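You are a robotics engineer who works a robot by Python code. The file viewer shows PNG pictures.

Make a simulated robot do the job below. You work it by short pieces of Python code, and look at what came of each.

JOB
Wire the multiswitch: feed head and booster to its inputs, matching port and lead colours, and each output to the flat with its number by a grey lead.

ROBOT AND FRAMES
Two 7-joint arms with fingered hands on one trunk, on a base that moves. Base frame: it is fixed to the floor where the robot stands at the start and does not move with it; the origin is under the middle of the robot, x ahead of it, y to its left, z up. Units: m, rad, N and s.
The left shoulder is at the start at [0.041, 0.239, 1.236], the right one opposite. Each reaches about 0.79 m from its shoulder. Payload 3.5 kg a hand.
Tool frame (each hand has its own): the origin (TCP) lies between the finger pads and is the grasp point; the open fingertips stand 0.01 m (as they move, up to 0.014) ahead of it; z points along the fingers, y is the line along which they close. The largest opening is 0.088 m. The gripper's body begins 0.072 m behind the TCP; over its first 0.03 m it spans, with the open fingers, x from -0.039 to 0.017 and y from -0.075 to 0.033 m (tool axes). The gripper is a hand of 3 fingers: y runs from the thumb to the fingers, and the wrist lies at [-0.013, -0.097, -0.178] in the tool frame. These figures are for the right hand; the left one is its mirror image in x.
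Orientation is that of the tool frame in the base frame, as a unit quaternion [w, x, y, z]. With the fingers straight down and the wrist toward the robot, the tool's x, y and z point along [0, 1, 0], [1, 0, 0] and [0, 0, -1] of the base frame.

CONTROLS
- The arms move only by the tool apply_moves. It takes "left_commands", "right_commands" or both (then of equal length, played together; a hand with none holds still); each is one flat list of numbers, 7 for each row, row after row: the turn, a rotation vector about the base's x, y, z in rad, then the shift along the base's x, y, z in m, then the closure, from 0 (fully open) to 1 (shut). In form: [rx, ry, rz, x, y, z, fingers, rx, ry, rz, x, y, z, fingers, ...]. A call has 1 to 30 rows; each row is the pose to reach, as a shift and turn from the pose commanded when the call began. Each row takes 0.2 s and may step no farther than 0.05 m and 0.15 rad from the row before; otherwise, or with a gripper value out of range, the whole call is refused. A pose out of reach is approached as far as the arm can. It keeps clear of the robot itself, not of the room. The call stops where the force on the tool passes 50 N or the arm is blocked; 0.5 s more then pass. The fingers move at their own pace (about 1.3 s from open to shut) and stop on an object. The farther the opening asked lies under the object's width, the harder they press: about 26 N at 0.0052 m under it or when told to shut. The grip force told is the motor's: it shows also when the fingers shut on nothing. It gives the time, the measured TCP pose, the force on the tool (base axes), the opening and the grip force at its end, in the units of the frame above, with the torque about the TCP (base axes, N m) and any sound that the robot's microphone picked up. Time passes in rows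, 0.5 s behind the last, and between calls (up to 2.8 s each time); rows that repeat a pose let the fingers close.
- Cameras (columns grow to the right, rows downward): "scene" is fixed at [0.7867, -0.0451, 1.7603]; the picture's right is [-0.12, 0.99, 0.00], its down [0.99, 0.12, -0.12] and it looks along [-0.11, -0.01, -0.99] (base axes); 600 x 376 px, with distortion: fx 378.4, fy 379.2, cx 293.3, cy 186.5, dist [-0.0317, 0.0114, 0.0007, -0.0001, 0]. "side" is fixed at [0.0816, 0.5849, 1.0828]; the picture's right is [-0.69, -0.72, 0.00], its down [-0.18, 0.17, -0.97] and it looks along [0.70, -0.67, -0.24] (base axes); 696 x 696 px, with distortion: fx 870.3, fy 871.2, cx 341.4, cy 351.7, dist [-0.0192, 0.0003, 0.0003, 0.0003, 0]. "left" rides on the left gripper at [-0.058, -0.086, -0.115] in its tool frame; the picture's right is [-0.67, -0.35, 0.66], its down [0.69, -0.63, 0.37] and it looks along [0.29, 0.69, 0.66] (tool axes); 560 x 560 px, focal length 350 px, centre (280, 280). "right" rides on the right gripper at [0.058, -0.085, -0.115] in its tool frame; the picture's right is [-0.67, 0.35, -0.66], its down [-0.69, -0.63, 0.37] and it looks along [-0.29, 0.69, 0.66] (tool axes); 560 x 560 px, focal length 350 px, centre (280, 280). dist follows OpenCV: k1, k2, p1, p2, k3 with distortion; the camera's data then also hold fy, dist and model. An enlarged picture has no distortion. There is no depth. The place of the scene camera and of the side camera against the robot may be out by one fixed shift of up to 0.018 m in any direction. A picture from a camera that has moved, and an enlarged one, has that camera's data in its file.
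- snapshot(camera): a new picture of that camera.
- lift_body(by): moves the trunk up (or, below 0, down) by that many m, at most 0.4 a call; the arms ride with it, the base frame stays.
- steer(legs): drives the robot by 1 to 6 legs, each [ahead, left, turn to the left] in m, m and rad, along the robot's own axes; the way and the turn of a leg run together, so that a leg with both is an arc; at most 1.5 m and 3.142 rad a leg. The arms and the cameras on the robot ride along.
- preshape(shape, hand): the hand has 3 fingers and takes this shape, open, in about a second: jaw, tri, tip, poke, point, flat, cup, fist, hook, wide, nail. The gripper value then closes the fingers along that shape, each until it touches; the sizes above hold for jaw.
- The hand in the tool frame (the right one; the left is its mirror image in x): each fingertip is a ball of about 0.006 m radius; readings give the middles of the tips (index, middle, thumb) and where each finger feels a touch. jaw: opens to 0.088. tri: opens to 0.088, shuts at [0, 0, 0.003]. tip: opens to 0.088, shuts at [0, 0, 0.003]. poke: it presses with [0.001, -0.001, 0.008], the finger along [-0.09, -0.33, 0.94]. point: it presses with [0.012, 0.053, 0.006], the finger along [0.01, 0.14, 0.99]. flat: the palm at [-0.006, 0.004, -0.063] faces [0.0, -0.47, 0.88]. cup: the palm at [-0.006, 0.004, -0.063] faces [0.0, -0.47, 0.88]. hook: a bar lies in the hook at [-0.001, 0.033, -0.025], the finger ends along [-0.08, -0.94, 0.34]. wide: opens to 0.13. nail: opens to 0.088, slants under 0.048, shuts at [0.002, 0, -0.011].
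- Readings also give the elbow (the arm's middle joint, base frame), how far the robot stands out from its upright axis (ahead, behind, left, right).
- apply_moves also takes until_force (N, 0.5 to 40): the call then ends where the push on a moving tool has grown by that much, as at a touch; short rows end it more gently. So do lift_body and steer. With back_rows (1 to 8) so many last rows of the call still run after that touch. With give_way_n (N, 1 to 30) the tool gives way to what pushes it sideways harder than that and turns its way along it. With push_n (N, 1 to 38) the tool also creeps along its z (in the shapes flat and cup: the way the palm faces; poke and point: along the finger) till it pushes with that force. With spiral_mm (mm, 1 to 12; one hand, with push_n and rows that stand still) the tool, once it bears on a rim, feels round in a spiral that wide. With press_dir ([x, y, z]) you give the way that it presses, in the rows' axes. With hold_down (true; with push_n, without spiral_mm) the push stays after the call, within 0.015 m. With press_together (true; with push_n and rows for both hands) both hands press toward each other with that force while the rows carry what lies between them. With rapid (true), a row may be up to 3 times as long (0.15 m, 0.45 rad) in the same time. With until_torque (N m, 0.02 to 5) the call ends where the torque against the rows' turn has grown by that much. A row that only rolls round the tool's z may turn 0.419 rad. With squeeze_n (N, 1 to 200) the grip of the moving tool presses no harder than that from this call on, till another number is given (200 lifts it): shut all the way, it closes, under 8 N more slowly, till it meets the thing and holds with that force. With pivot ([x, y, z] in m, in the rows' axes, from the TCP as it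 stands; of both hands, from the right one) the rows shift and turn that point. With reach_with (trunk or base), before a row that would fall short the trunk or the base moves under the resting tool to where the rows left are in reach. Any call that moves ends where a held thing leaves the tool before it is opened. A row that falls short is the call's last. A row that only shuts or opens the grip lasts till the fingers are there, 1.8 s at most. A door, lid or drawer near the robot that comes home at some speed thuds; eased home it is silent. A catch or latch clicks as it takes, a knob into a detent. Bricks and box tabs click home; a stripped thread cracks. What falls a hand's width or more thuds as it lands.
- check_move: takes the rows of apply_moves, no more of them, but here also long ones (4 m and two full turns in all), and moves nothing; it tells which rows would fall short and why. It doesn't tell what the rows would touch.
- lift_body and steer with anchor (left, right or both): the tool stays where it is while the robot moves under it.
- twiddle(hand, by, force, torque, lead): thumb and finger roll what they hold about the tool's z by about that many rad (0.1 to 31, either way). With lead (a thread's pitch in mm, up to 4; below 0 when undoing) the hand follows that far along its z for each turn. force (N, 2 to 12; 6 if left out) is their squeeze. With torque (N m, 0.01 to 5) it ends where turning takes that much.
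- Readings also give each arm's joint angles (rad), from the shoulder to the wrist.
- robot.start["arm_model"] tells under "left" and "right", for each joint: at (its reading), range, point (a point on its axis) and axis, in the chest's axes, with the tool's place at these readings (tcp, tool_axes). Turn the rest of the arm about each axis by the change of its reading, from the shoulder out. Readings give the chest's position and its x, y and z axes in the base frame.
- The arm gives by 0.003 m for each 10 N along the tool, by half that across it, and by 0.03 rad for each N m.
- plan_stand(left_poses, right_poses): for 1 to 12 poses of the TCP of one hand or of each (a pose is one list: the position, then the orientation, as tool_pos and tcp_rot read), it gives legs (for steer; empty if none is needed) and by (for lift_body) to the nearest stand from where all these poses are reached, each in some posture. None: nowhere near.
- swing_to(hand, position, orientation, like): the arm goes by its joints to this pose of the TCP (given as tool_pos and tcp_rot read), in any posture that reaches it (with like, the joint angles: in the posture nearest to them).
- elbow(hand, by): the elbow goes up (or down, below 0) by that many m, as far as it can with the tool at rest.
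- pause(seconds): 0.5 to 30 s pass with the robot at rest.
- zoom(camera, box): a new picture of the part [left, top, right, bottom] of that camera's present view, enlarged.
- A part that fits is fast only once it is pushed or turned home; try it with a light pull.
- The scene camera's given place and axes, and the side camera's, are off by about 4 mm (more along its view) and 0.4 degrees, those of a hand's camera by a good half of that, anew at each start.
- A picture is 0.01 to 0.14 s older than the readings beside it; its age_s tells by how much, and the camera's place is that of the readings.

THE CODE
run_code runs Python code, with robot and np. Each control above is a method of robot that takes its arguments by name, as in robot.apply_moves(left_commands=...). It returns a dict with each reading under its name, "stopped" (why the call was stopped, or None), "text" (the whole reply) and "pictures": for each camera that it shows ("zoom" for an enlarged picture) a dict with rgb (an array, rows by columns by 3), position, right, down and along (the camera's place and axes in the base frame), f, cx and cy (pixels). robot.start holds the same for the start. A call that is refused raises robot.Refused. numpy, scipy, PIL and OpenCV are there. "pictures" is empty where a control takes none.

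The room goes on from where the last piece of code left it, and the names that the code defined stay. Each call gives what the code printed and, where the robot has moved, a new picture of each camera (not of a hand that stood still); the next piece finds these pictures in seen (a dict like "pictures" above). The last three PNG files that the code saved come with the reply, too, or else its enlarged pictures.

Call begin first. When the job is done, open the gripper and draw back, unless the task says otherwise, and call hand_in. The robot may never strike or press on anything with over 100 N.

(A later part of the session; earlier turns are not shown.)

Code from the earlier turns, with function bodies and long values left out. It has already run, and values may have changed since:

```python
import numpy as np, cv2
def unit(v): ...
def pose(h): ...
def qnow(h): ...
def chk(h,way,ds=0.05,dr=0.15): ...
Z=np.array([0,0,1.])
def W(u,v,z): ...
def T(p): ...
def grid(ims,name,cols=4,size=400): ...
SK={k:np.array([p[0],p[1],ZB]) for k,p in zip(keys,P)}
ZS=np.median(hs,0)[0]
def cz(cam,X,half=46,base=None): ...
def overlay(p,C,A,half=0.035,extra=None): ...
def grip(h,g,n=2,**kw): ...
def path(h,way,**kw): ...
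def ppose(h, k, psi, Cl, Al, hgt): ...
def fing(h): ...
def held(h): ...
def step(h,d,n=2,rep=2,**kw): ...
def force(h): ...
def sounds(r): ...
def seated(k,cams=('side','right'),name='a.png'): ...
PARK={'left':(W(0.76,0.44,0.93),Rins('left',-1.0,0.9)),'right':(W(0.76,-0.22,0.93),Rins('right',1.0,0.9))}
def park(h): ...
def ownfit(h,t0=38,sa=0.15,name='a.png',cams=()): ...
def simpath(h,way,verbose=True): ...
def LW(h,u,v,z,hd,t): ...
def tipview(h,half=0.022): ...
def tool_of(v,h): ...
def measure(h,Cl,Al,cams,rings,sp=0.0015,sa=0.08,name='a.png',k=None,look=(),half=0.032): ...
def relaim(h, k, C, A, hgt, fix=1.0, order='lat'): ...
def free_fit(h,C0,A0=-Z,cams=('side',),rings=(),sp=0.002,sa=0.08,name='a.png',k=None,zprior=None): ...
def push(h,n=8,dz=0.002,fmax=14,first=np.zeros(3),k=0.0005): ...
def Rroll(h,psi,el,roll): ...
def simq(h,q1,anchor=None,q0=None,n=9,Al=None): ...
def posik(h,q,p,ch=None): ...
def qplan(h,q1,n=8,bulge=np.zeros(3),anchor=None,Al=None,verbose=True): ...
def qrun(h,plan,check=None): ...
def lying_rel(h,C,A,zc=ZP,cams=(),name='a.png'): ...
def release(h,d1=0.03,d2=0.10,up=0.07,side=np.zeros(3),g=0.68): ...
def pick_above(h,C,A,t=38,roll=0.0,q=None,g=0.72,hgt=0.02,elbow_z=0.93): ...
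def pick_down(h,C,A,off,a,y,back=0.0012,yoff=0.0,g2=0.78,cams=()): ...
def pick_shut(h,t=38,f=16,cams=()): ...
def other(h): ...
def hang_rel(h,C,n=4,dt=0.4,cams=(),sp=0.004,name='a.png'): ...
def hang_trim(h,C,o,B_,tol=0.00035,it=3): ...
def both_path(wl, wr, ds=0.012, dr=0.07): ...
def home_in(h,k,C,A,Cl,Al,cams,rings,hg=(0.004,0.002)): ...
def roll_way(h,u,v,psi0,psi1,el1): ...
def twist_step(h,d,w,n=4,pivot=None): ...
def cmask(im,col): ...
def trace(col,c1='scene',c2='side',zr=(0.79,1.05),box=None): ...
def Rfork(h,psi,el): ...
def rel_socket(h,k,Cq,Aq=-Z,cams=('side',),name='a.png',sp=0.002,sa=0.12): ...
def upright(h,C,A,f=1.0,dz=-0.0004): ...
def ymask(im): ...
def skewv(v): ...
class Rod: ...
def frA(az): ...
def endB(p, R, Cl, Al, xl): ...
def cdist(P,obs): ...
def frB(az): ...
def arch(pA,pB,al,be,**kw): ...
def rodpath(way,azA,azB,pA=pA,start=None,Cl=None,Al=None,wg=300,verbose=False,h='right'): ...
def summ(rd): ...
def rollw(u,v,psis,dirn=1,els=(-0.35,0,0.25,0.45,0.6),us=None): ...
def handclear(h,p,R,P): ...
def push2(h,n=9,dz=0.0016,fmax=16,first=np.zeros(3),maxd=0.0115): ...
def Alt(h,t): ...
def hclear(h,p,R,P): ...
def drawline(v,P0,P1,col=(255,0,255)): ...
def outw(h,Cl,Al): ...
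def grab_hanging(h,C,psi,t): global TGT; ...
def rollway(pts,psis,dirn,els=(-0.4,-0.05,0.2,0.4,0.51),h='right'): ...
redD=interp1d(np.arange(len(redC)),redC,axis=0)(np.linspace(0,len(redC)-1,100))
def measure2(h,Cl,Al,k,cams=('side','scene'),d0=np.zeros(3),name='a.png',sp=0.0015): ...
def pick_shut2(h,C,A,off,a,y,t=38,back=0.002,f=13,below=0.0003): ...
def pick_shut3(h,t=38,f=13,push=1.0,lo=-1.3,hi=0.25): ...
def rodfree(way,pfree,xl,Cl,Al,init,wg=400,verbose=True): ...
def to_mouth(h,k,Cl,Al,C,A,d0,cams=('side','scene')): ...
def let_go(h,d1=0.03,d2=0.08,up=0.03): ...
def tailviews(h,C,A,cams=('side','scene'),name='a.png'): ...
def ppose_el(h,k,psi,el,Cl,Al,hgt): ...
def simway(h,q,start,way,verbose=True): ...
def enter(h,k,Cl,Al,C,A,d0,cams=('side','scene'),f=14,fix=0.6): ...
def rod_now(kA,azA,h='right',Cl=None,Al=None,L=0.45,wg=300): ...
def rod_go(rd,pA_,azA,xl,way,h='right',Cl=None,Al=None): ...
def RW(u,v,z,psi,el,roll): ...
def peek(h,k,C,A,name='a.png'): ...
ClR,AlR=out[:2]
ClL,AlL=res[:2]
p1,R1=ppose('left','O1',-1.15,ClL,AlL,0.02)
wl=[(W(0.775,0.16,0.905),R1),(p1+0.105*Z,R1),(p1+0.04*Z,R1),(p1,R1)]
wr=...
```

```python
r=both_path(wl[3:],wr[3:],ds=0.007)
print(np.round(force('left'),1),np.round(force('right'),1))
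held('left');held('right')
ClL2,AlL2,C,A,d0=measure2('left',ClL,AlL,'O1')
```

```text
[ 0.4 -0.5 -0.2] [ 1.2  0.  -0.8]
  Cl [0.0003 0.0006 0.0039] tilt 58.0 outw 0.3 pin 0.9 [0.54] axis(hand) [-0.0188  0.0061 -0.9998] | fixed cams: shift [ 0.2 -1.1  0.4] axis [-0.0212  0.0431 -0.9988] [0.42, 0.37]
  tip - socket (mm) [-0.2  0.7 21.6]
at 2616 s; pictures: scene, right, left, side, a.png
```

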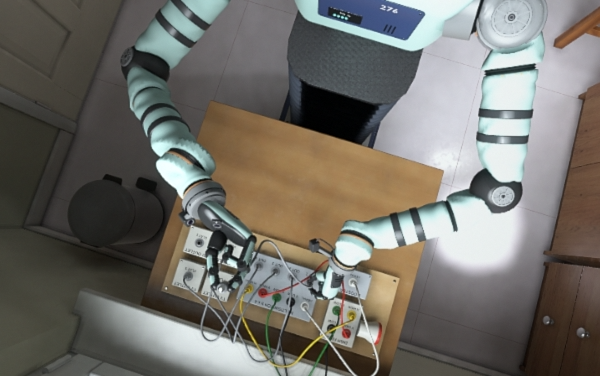

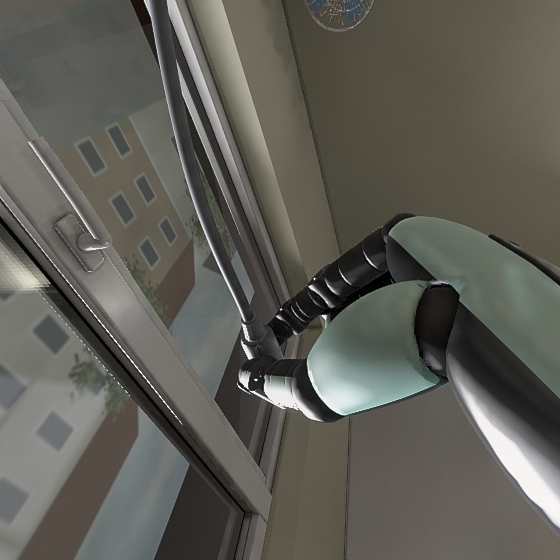

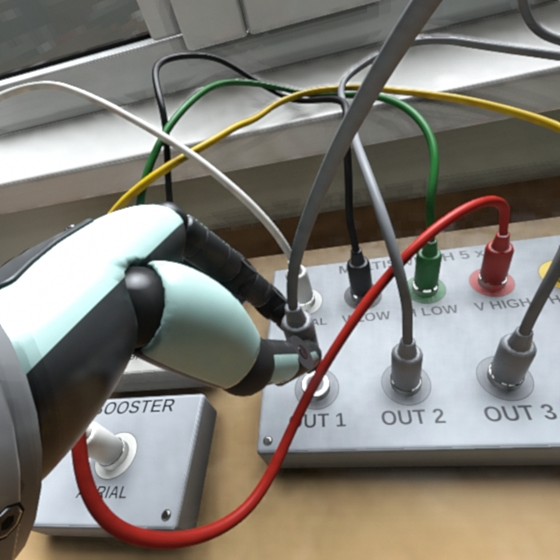

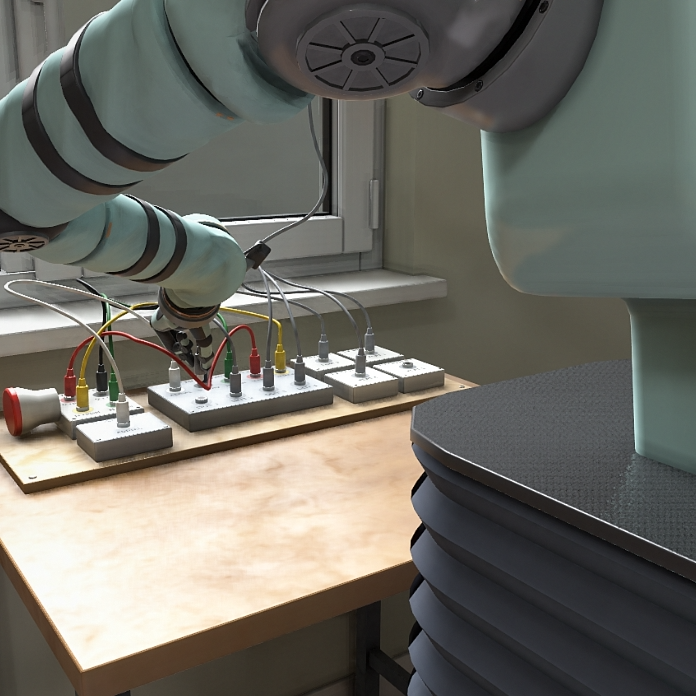

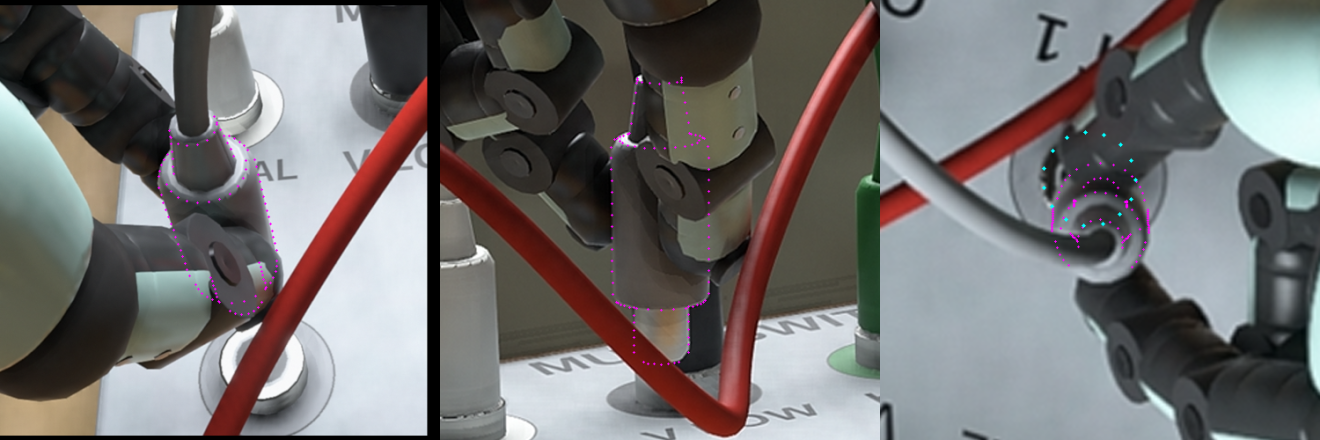

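```python
C1,A1=peek('left','O1',C,A)
p,R=pose('left');print('kin',np.round(T(p+R@(ClL+0.021*AlL)-np.r_[SK['O1'][:2],ZS])*1000,1),T(R@AlL))
```

```text
[-1.3  1.1 22.4] [ 0.0067  0.0598 -0.9982] [0.41, 0.33]
kin [-1.3  0.2 22.5] [-0.0017  0.0046 -1.    ]
at 2616 s; pictures: a.png
```

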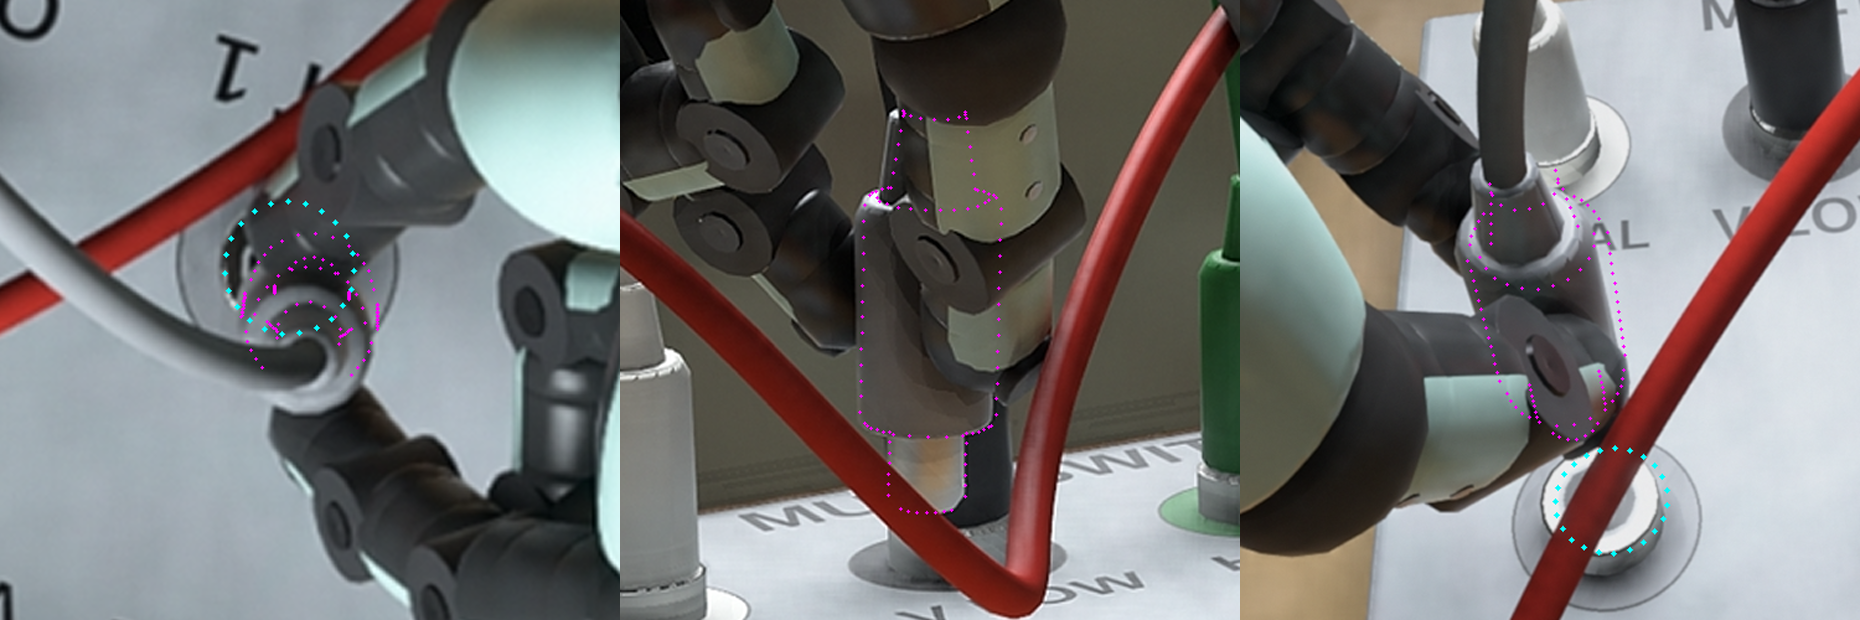

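```python
Cm=(C+C1)/2;Am=unit(A+A1+R@AlL)
ClL3,AlL3,C,A,d0=enter('left','O1',ClL,AlL,Cm,Am,d0,f=13,fix=0.6)
```

```text
moved [  0.6  -0.  -19. ] F [ 0.6  0.3 -0.1] None
  Cl [-0.0005  0.0019  0.0033] tilt 59.2 outw 0.3 pin 0.2 [0.57] axis(hand) [ 0.1254  0.0252 -0.9918] | fixed cams: shift [ 1.7 -1.9 -1.6] axis [ 0.1346 -0.0024 -0.9909] [0.26, 0.55]
  tip - socket (mm) [ 4.5 -1.3  2.3]
  Cl [0.0002 0.003  0.0047] tilt 59.1 outw 0.4 pin 1.8 [0.56] axis(hand) [ 0.0907  0.0106 -0.9958] | fixed cams: shift [-0.6 -2.3  0.3] axis [ 0.122   0.0283 -0.9921] [0.29, 0.55]
  tip - socket (mm) [0.5 0.5 2.6]
  F [0.3 0.3 3.2] 12.8
  Cl [0.0003 0.0034 0.005 ] tilt 59.2 outw 0.5 pin 2.0 [0.57] axis(hand) [ 0.0825  0.0053 -0.9966] | fixed cams: shift [-1.6 -1.7  1.1] axis [ 0.1258  0.0079 -0.992 ] [0.3, 0.53]
  tip - socket (mm) [-0.2 -0.   0.1]
at 2619 s; pictures: scene, left, side, b.png, a.png
```

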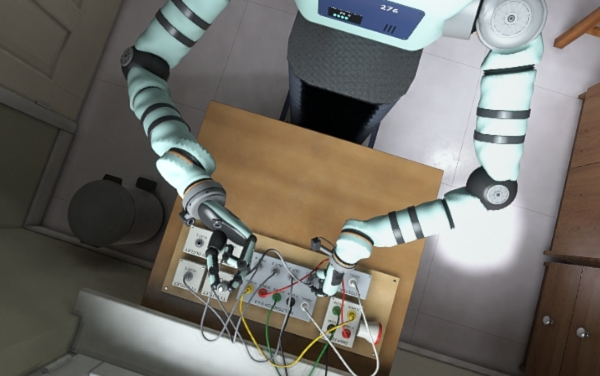

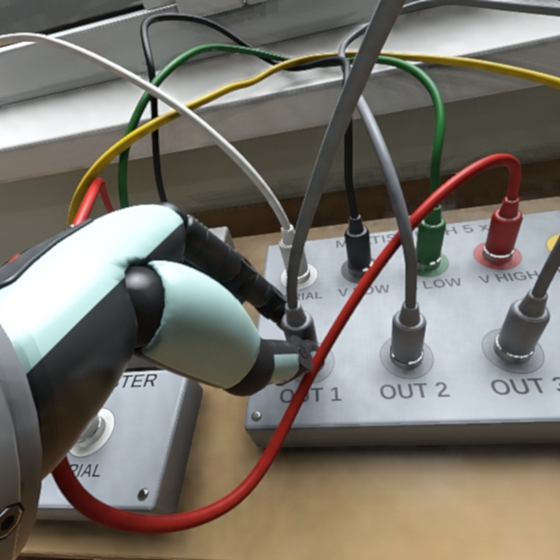

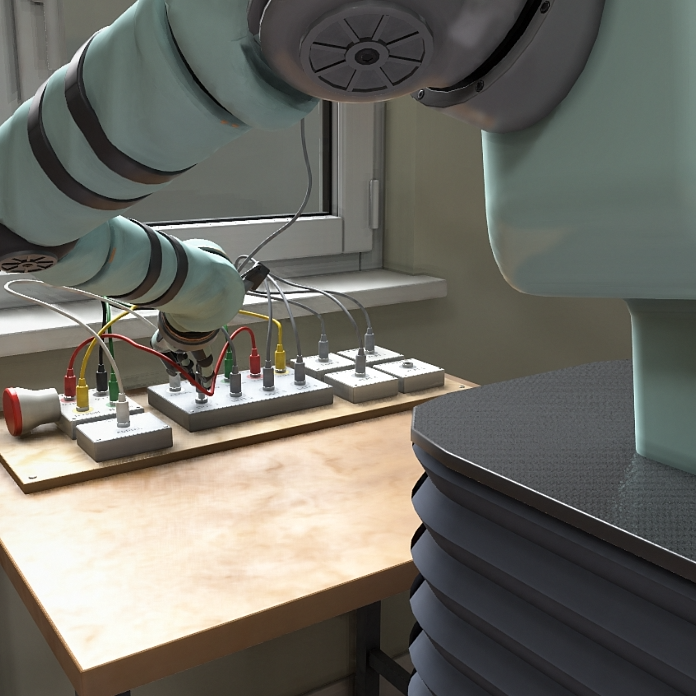

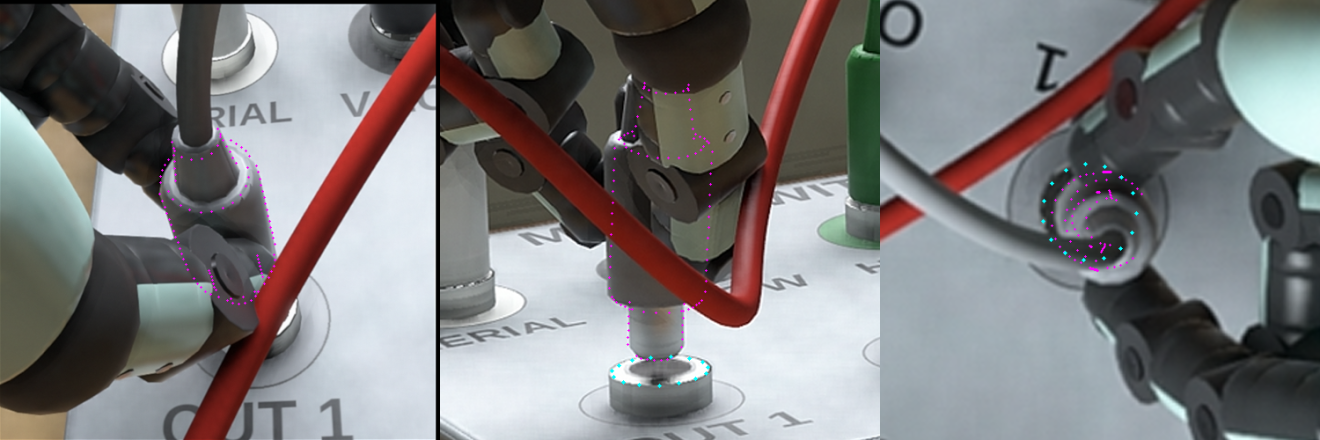

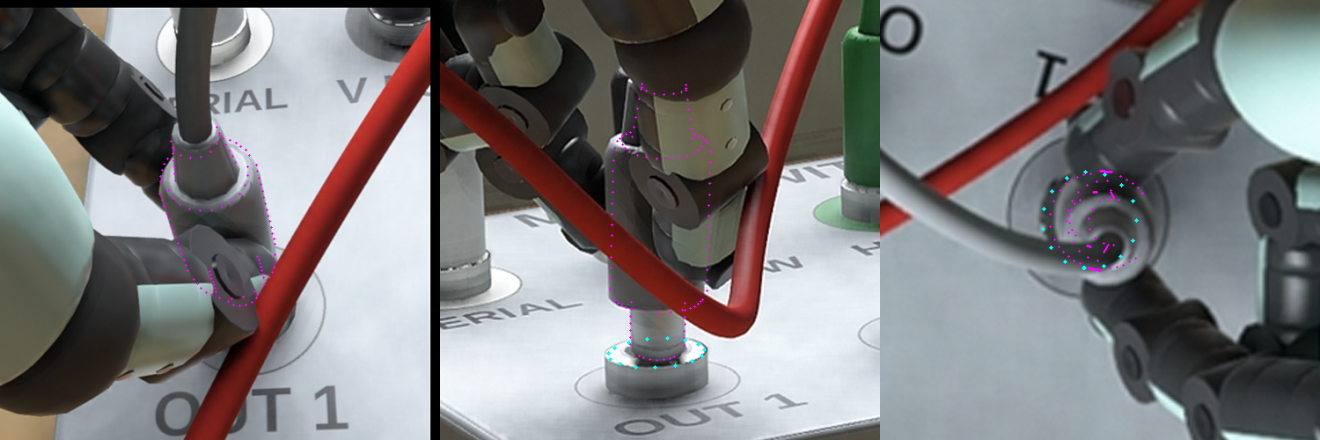

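```python
p,R=pose('left');Ck=p+R@ClL;Ak=R@AlL
print('kin',np.round(T(Ck+0.021*Ak-np.r_[SK['O1'][:2],ZS])*1000,1),T(Ak))
Cs=np.r_[SK['O1'][:2],ZS+0.0205]
ring=np.r_[SK['O1'][:2],ZS]+0.007*np.array([[np.cos(a_),np.sin(a_),0] for a_ in np.linspace(0,6.28,24)])
vs=[cz('scene',Cs,32),cz('side',Cs,58),cz('left',Cs,80)]
grid([overlay(v,Cs,-Z,0.028,ring) for v in vs],'a.png',3,620)
```

```text
kin [-3.5  0.2  0.2] [ 0.0018 -0.0187 -0.9998]
at 2619 s; pictures: a.png
```

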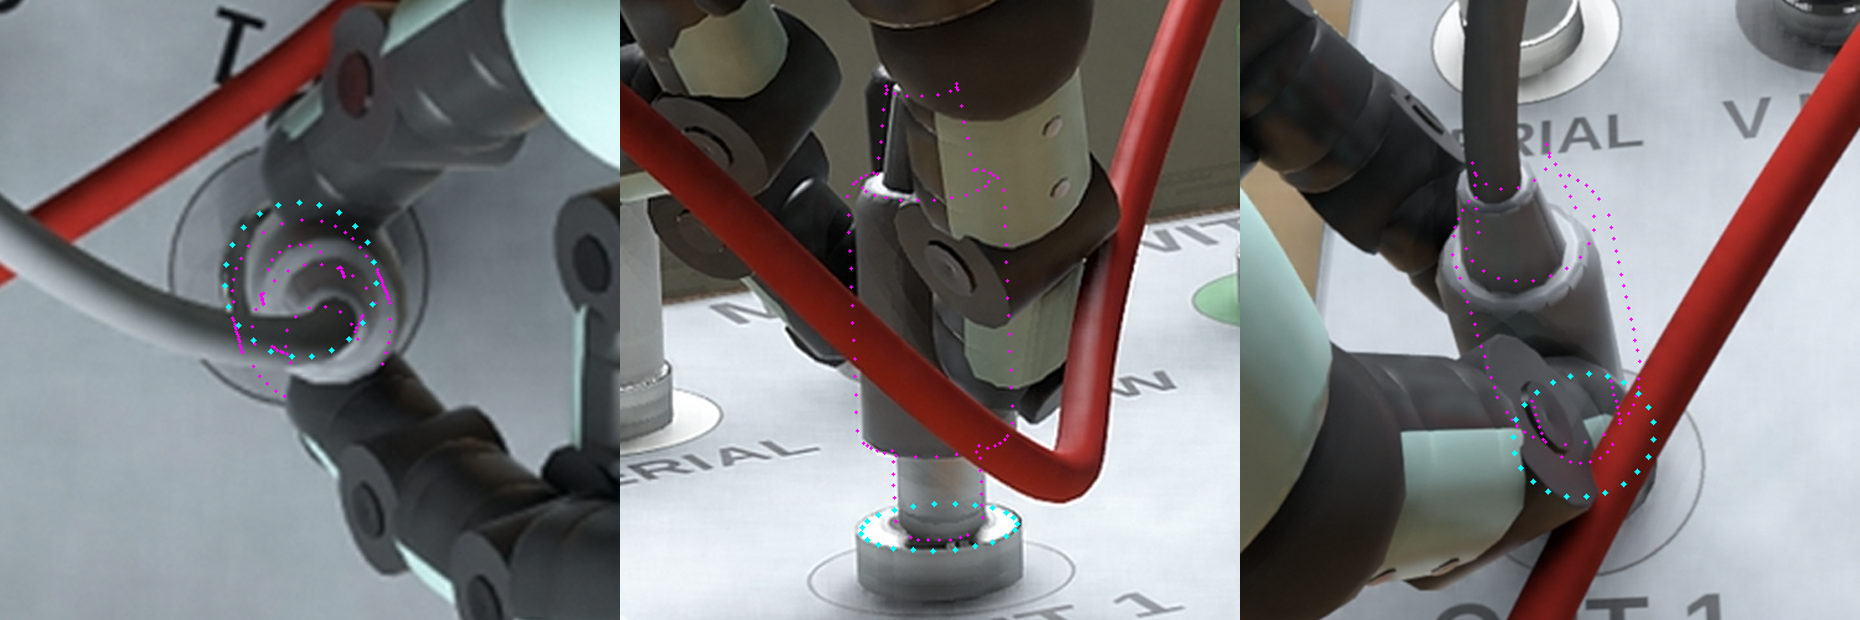

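```python
step('left',0.002*Z+W(0.0003,0,0));print(np.round(force('left'),1))
step('left',W(0.001,-0.0005,0));print(np.round(force('left'),1))
r=step('left',-0.003*Z,n=3);print(np.round(force('left'),1))
p,R=pose('left');Ck=p+R@ClL;Ak=R@AlL
print('kin',np.round(T(Ck+0.021*Ak-np.r_[SK['O1'][:2],ZS])*1000,1),T(Ak))
Cs=np.r_[SK['O1'][:2],ZS+0.0195]
vs=[cz('scene',Cs,32),cz('side',Cs,58),cz('left',Cs,80)]
grid([overlay(v,Cs,-Z,0.028,ring) for v in vs],'a.png',3,620)
```

```text
[-0.5 -0.4  0.6]
[ 0.5 -0.2  0.1]
[0.8 0.1 2.8]
kin [-1.7 -1.1 -1.8] [ 0.0006 -0.018  -0.9998]
at 2622 s; pictures: scene, side, a.png
```

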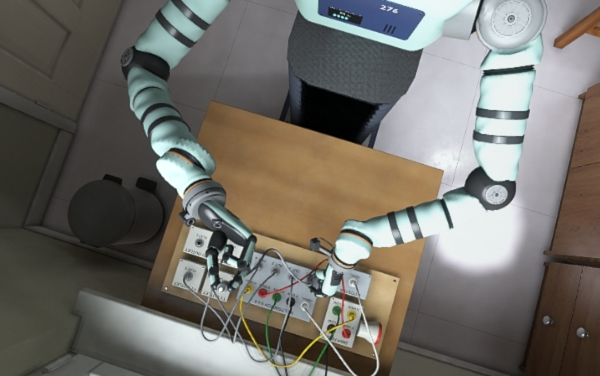

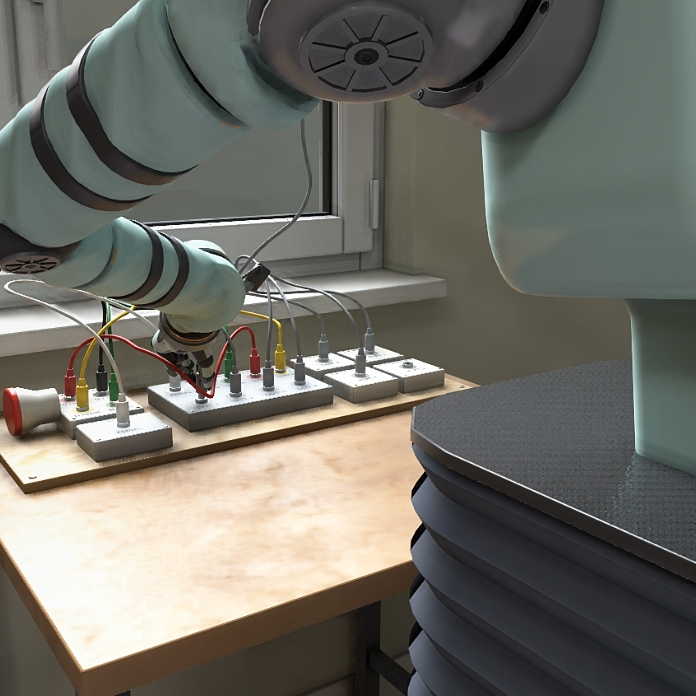

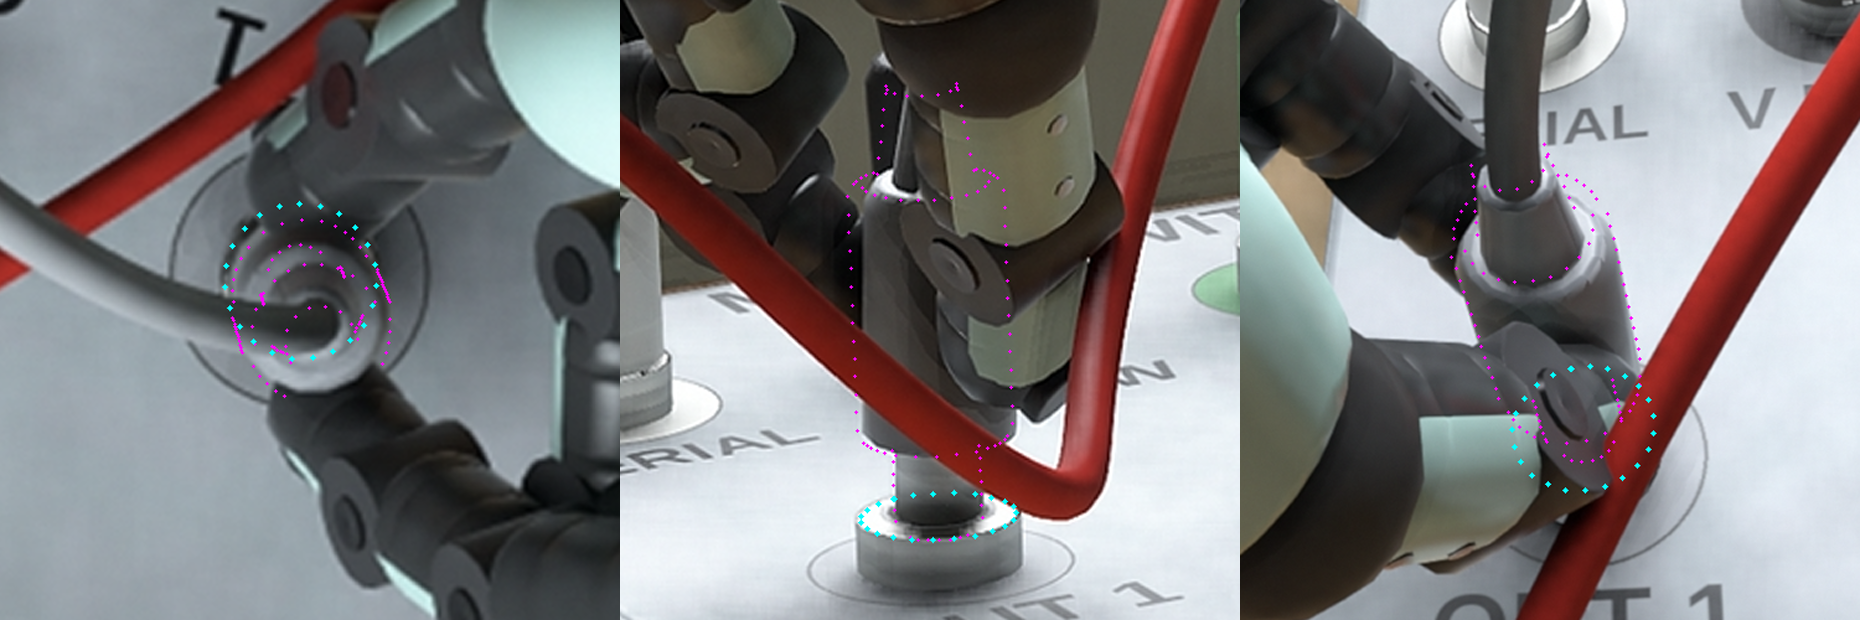

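```python
ok=push2('left',10,first=W(0.0004,0.0006,0));print(ok)
Cs=np.r_[SK['O1'][:2],ZS+0.012]
vs=[cz('scene',Cs,32),cz('side',Cs,58),cz('left',Cs,80)]
grid([overlay(v,Cs,-Z,0.028,ring) for v in vs],'a.png',3,620)
```

```text
0 dz -0.3 F [0.3 0.1 4.3] w 0.0093 f 12.7 [] 
  1 dz 0.0 F [0.6 0.1 5.8] w 0.0094 f 12.8 [] 
  2 dz -2.1 F [0.7 0.5 7.1] w 0.0094 f 13.4 [] 
  3 dz -2.6 F [0.6 0.6 9.7] w 0.0093 f 12.9 [] 
  4 dz -3.0 F [ 0.8  1.1 10.7] w 0.0099 f 12.8 [] 
  5 dz -6.4 F [ 1.8  1.3 10. ] w 0.0099 f 12.8 ['heard: snap'] 
True
at 2628 s; pictures: scene, left, side, a.png
```

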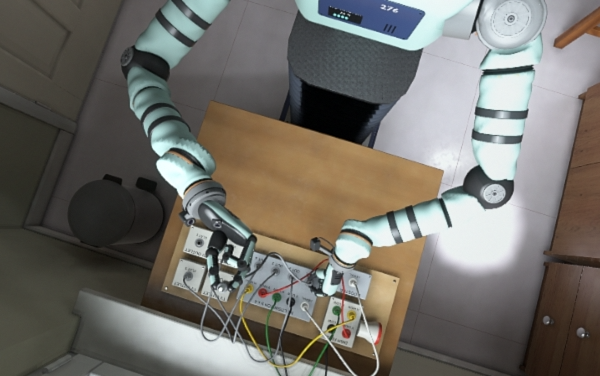

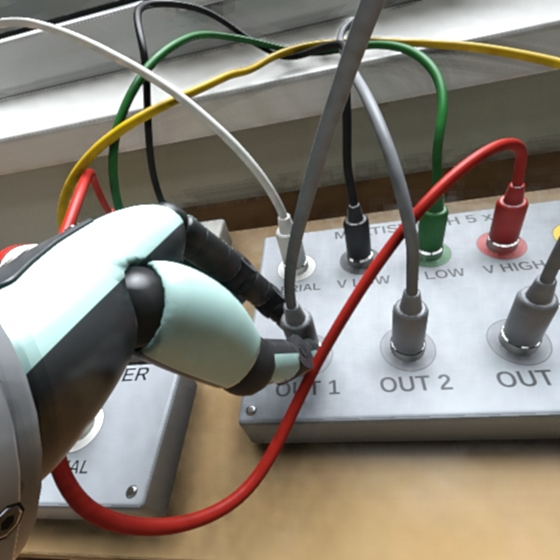

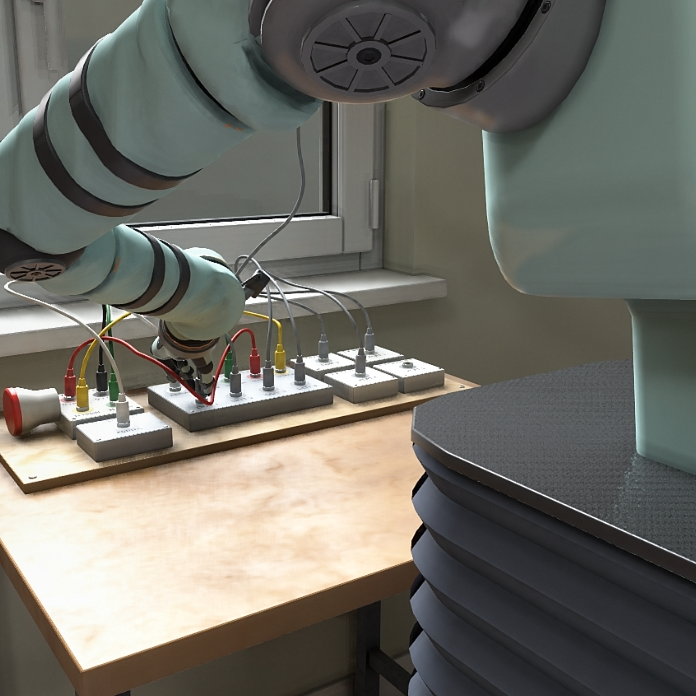

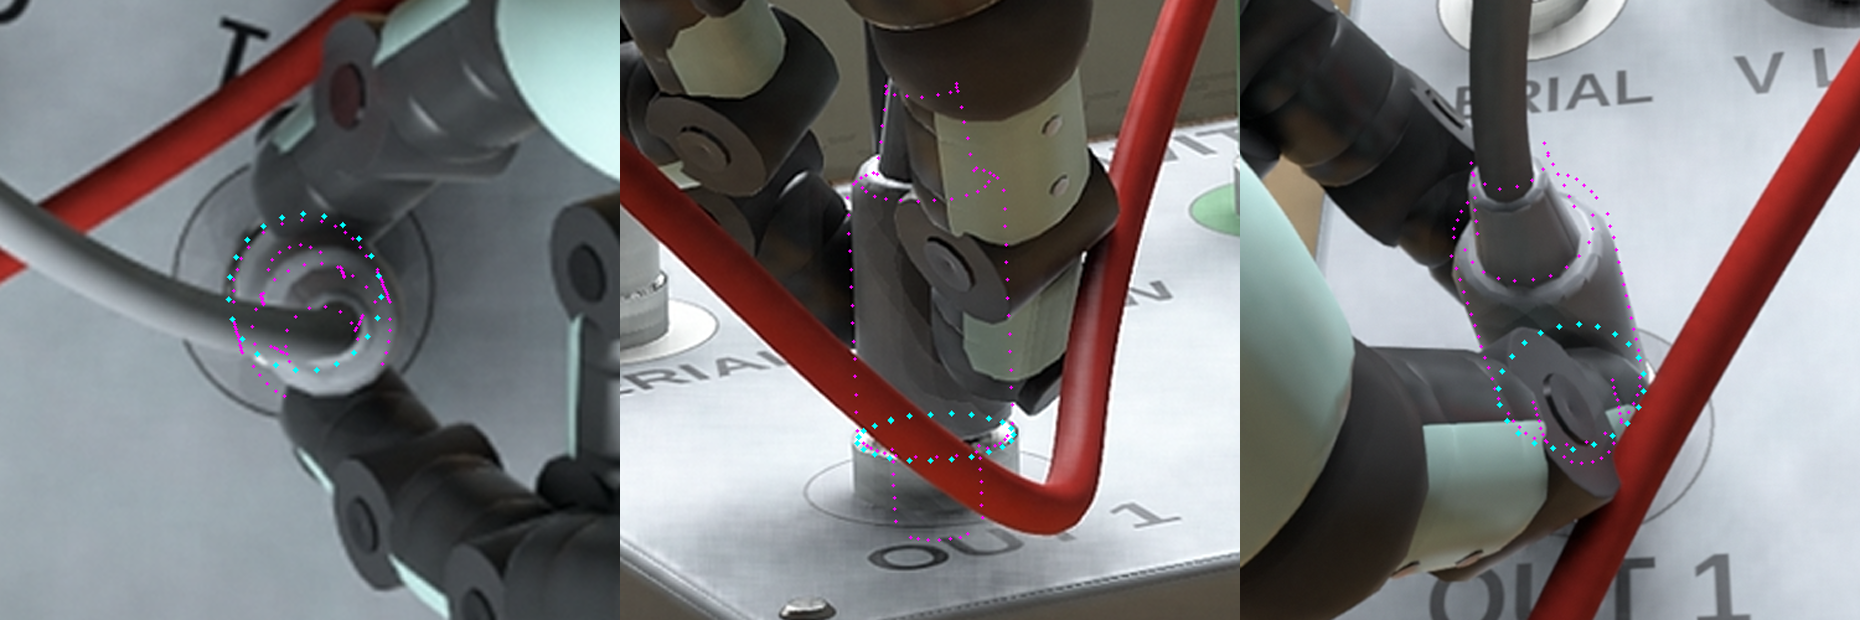

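```python
for i in range(2):
    r=step('left',-0.0011*Z);F=force('left');print(np.round(F,1),sounds(r),r['left_gripper_width'])
    if F[2]>14.5: break
vs=[cz('scene',Cs,32),cz('side',Cs,58),cz('left',Cs,80)]
grid([overlay(v,Cs,-Z,0.028,ring) for v in vs],'b.png',3,620)
r=let_go('left',0.03,0.07,0.05)
seated('O1',('side','left','scene'))
```

```text
[0.5 0.4 9.9] [] 0.0099
[ 1.1 -0.5 10.6] [] 0.0099
  t 2632.8 w 0.0252 f 0.1 tips [[0.0, 0.0175, 0.0039], [0.0002, -0.0196, 0.0027]] touch None F [0.03, -0.5, 0.16]
  back [ 0.3  0.5 -0.5] None
O1 offset from seated (mm) [0.5 0.1 0.2] [ 0.1229 -0.0362 -0.9918] [0.5, 0.46, 0.45]
at 2638 s; pictures: scene, left, side, b.png, a.png
```

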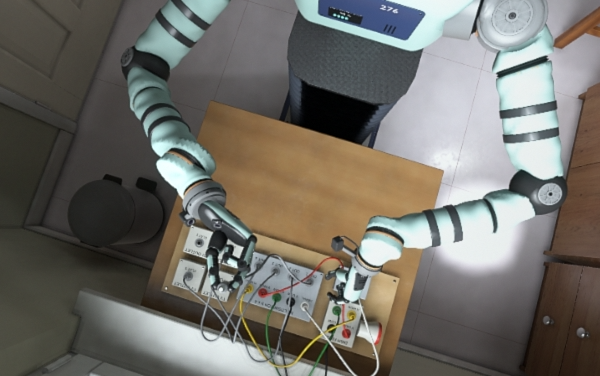

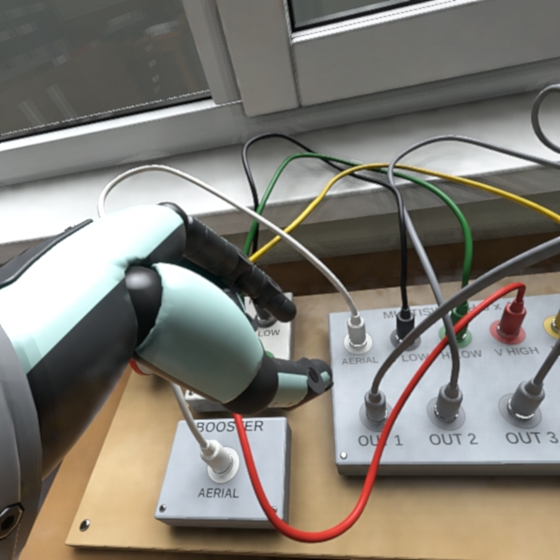

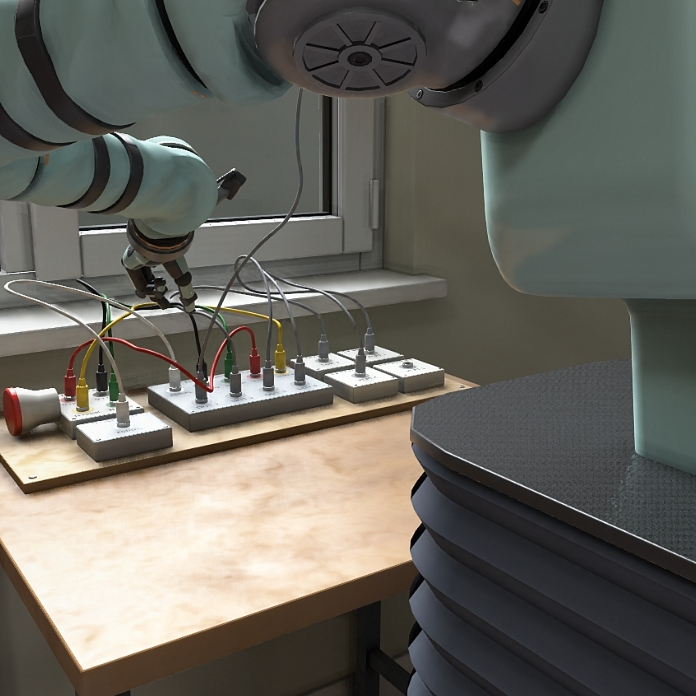

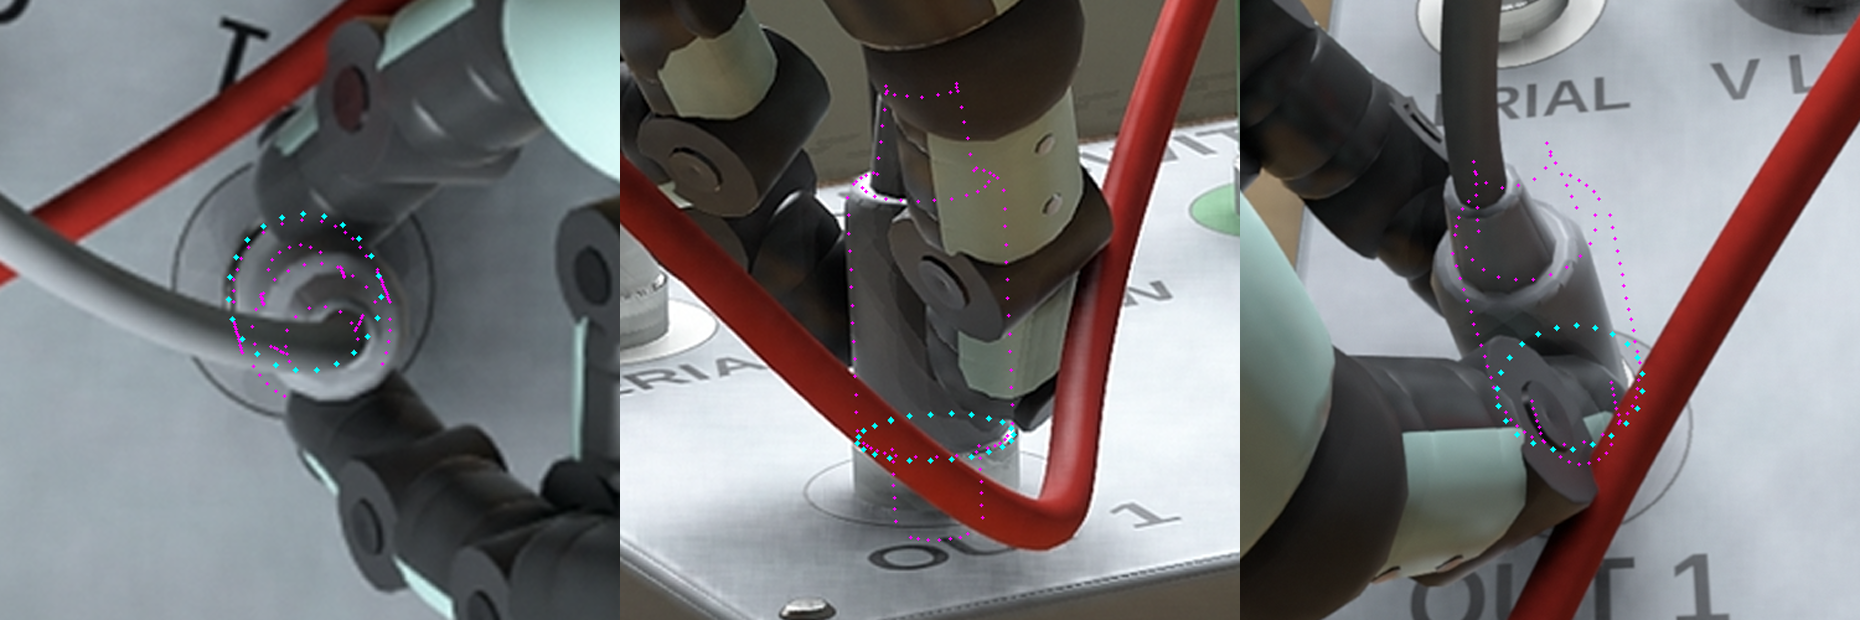

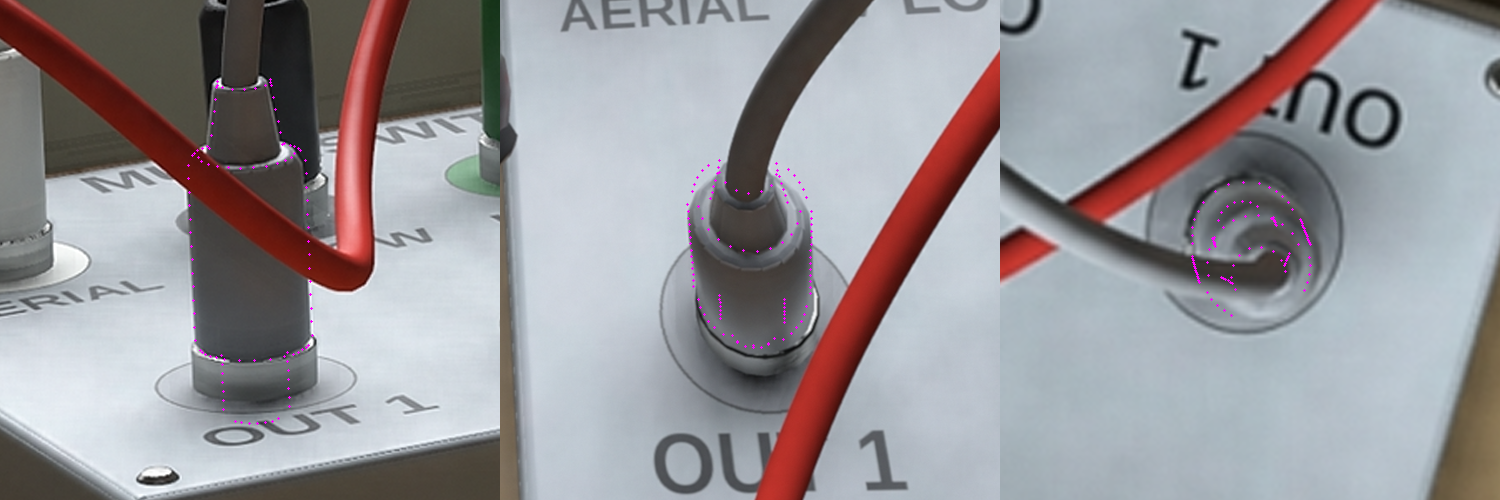

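```python
p,R=pose('left');print(T(p),T(PARK['left'][0]))
r=path('left',[(p+0.07*Z,R),(p+W(-0.08,0.10,0.12),R)],ds=0.02,until_force=4);print(r['stopped'],np.round(force('left'),1))
r=park('left');print(np.round(qnow('left'),2))
r=grip('right',1.0,4,squeeze_n=22);fing('right');held('right')
resR=ownfit('right',28)
print(np.round(qnow('right'),2),T(pose('right')[0]))
```

```text
[0.8714 0.2109 0.8834] [0.76 0.44 0.93]
None [ 0.3 -0.3  0.1]
[ 0.23  0.92  0.06  2.07  1.12 -1.34  1.64]
  t 2650.4 w 0.0071 f 10.0 tips [[0.0008, 0.0108, 0.0034], [-0.0001, -0.0106, 0.0024]] touch [[-0.0004, 0.007, 0.0032], None, [0.0002, -0.007, 0.0033]] F [-0.1, -0.18, -0.21]
  Cl [0.0003 0.0006 0.002 ] Al [-0.8758 -0.0416  0.4809] tilt 28.8 axis [ 0.0217 -0.039   0.999 ] [0.6]
  rel. to GC: outward -0.7 mm, toward pin -0.8 mm
[ 1.02  0.77 -0.48  1.8   0.96 -0.14 -1.58] [0.8704 0.0293 1.2354]
at 2650 s; pictures: scene, left, side, a.png
```

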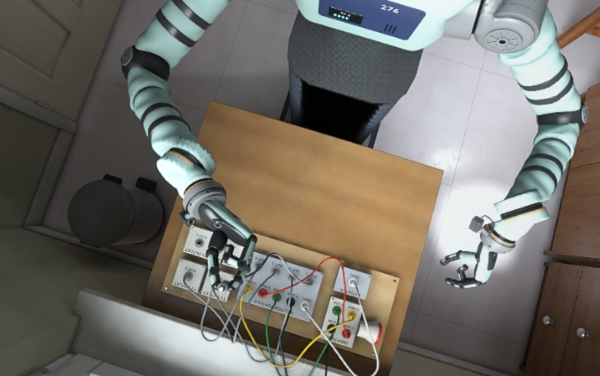

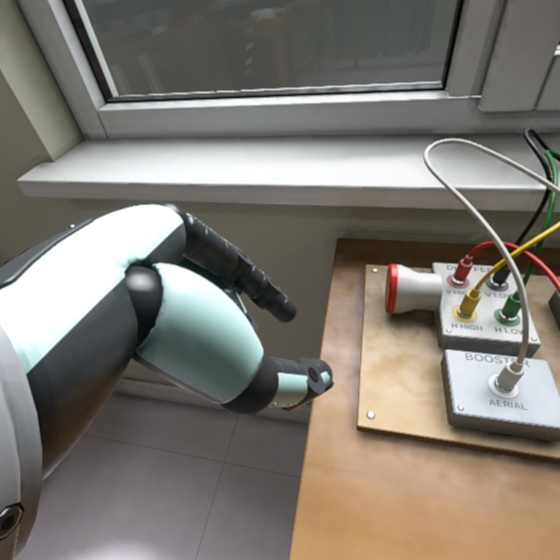

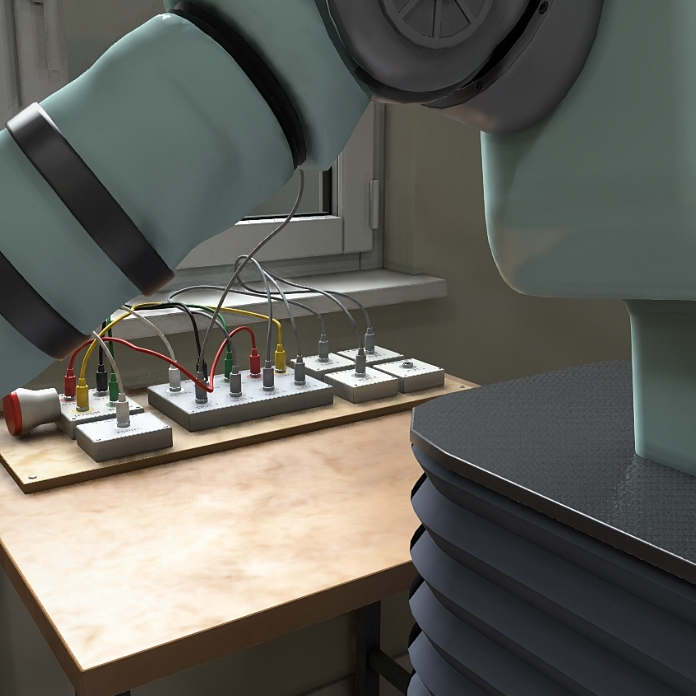

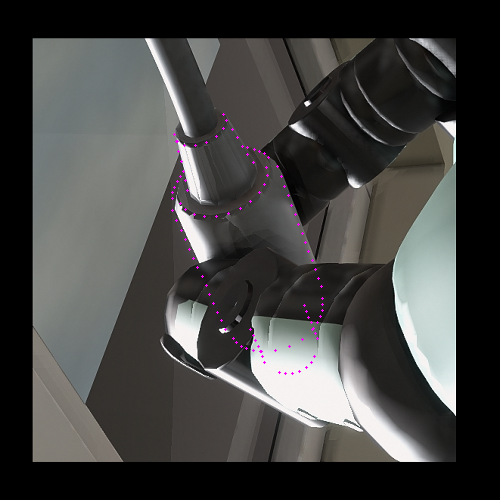

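```python
ClR,AlR=(np.array(resR[0])+ClR)/2,unit(resR[1]+AlR)
print(ClR,AlR)
pts=[(0.87,0.01,1.20),(0.875,-0.04,1.14),(0.88,-0.09,1.06),(0.885,-0.12,0.96),(0.88,-0.129,0.88)]
for psis in ([0.15,0.1,0.1,0.3,0.6],[0.2,0.3,0.4,0.55,0.7]):
    way=rollway(pts,psis,+1)
    way.append(ppose('right','F1',0.7,ClR,AlR,0.02))
    print(psis);simpath('right',way)
    print(chk('right',way)['text'][:300])
    for p,R in way:
        tail=p+R@(ClR-0.021*AlR);print('   tail dir',np.round(T(-R@AlR),2),'chord',round(np.linalg.norm(tail-np.r_[SK['O1'][:2],0.794]),3))
print(robot.start['arm_model']['right']['range'])
```

```text
[0.0002 0.0002 0.0012] [-0.8807 -0.0185  0.4734]
[0.15, 0.1, 0.1, 0.3, 0.6]
   [0.87 0.01 1.2 ] [ 0.93  0.78 -0.44  1.83  0.96 -0.21 -1.54] err 0.0 clear 0.212 elbow [ 0.53 -0.29  1.02]
   [ 0.88 -0.04  1.14] [ 0.67  0.53 -0.18  1.83  1.13 -0.16 -1.25] err 0.0 clear 0.128 elbow [ 0.49 -0.25  0.93]
   [ 0.88 -0.09  1.06] [ 0.53 -0.18  0.29  1.82  1.   -0.29 -0.94] err 0.0 clear 0.142 elbow [ 0.43 -0.07  0.87]
   [ 0.88 -0.12  0.96] [ 0.55 -0.37  0.46  1.79  0.01 -0.47  0.62] err 0.0 clear 0.133 elbow [ 0.42 -0.02  0.89]
   [ 0.88 -0.13  0.88] [ 0.62 -0.37  0.63  1.72  0.19 -0.93  0.98] err 0.0 clear 0.073 elbow [ 0.44 -0.02  0.89]
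   [ 0.88 -0.13  0.8 ] [ 0.49 -0.21  0.53  1.49  0.43 -0.68  0.78] err 0.0 clear -0.005 elbow [ 0.42 -0.07  0.87]
every row is in reach
right fingertips at the last pose, as now bent (base frame): [[0.849, -0.293, 0.8], [0.8, -0.307, 0.818], [0.839, -0.276, 0.8]]
   tail dir [-0.09  0.   -1.  ] chord 0.42
   tail dir [-0.5   0.56 -0.66] chord 0.391
   tail dir [-0.53  0.83  0.17] chord 0.367
   tail dir [-0.28  0.42  0.86] chord 0.341
   tail dir [ 0.02 -0.01  1.  ] chord 0.323
   tail dir [0. 0. 1.] chord 0.307
[0.2, 0.3, 0.4, 0.55, 0.7]
   [0.87 0.01 1.2 ] [ 1.    0.89 -0.57  1.81  1.03 -0.06 -1.56] err 0.0 clear 0.285 elbow [ 0.53 -0.31  1.05]
   [ 0.88 -0.04  1.14] [ 1.    1.09 -0.85  1.73  1.13  0.51 -1.01] err 0.0 clear 0.269 elbow [ 0.51 -0.35  1.08]
   [ 0.88 -0.09  1.06] [ 0.75  0.98 -0.73  1.75  1.62  0.69 -0.87] err 0.0 clear 0.205 elbow [ 0.48 -0.35  1.01]
   [ 0.88 -0.12  0.96] [ 0.67  0.93 -0.73  1.78  2.34  0.88 -0.9 ] err 0.0 clear 0.153 elbow [ 0.47 -0.34  0.99]
   [ 0.88 -0.13  0.88] [ 0.72  0.94 -0.82  1.72  2.83  0.95 -0.82] err 0.0001 clear 0.073 elbow [ 0.47 -0.34  1.  ]
   [ 0.88 -0.13  0.8 ] [ 0.61  0.78 -0.79  1.5   2.61  0.77 -0.67] err 0.0 clear -0.005 elbow [ 0.46 -0.31  0.95]
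every row is in reach
right fingertips at the last pose, as now bent (base frame): [[0.849, -0.293, 0.8], [0.8, -0.307, 0.818], [0.839, -0.276, 0.8]]
   tail dir [-0.09 -0.   -1.  ] chord 0.42
   tail dir [-0.6   0.45 -0.66] chord 0.392
   tail dir [-0.75  0.63  0.17] chord 0.37
   tail dir [-0.38  0.33  0.86] chord 0.343
   tail dir [ 0.02 -0.    1.  ] chord 0.323
   tail dir [0. 0. 1.] chord 0.307
[[-1.15192, 2.96706], [-0.40143, 2.56563], [-2.56563, 2.56563], [0.03491, 2.51327], [-2.86234, 2.86234], [-2.86234, 2.86234], [-3.00197, 3.00197]]
at 2650 s; pictures: scene, side
```

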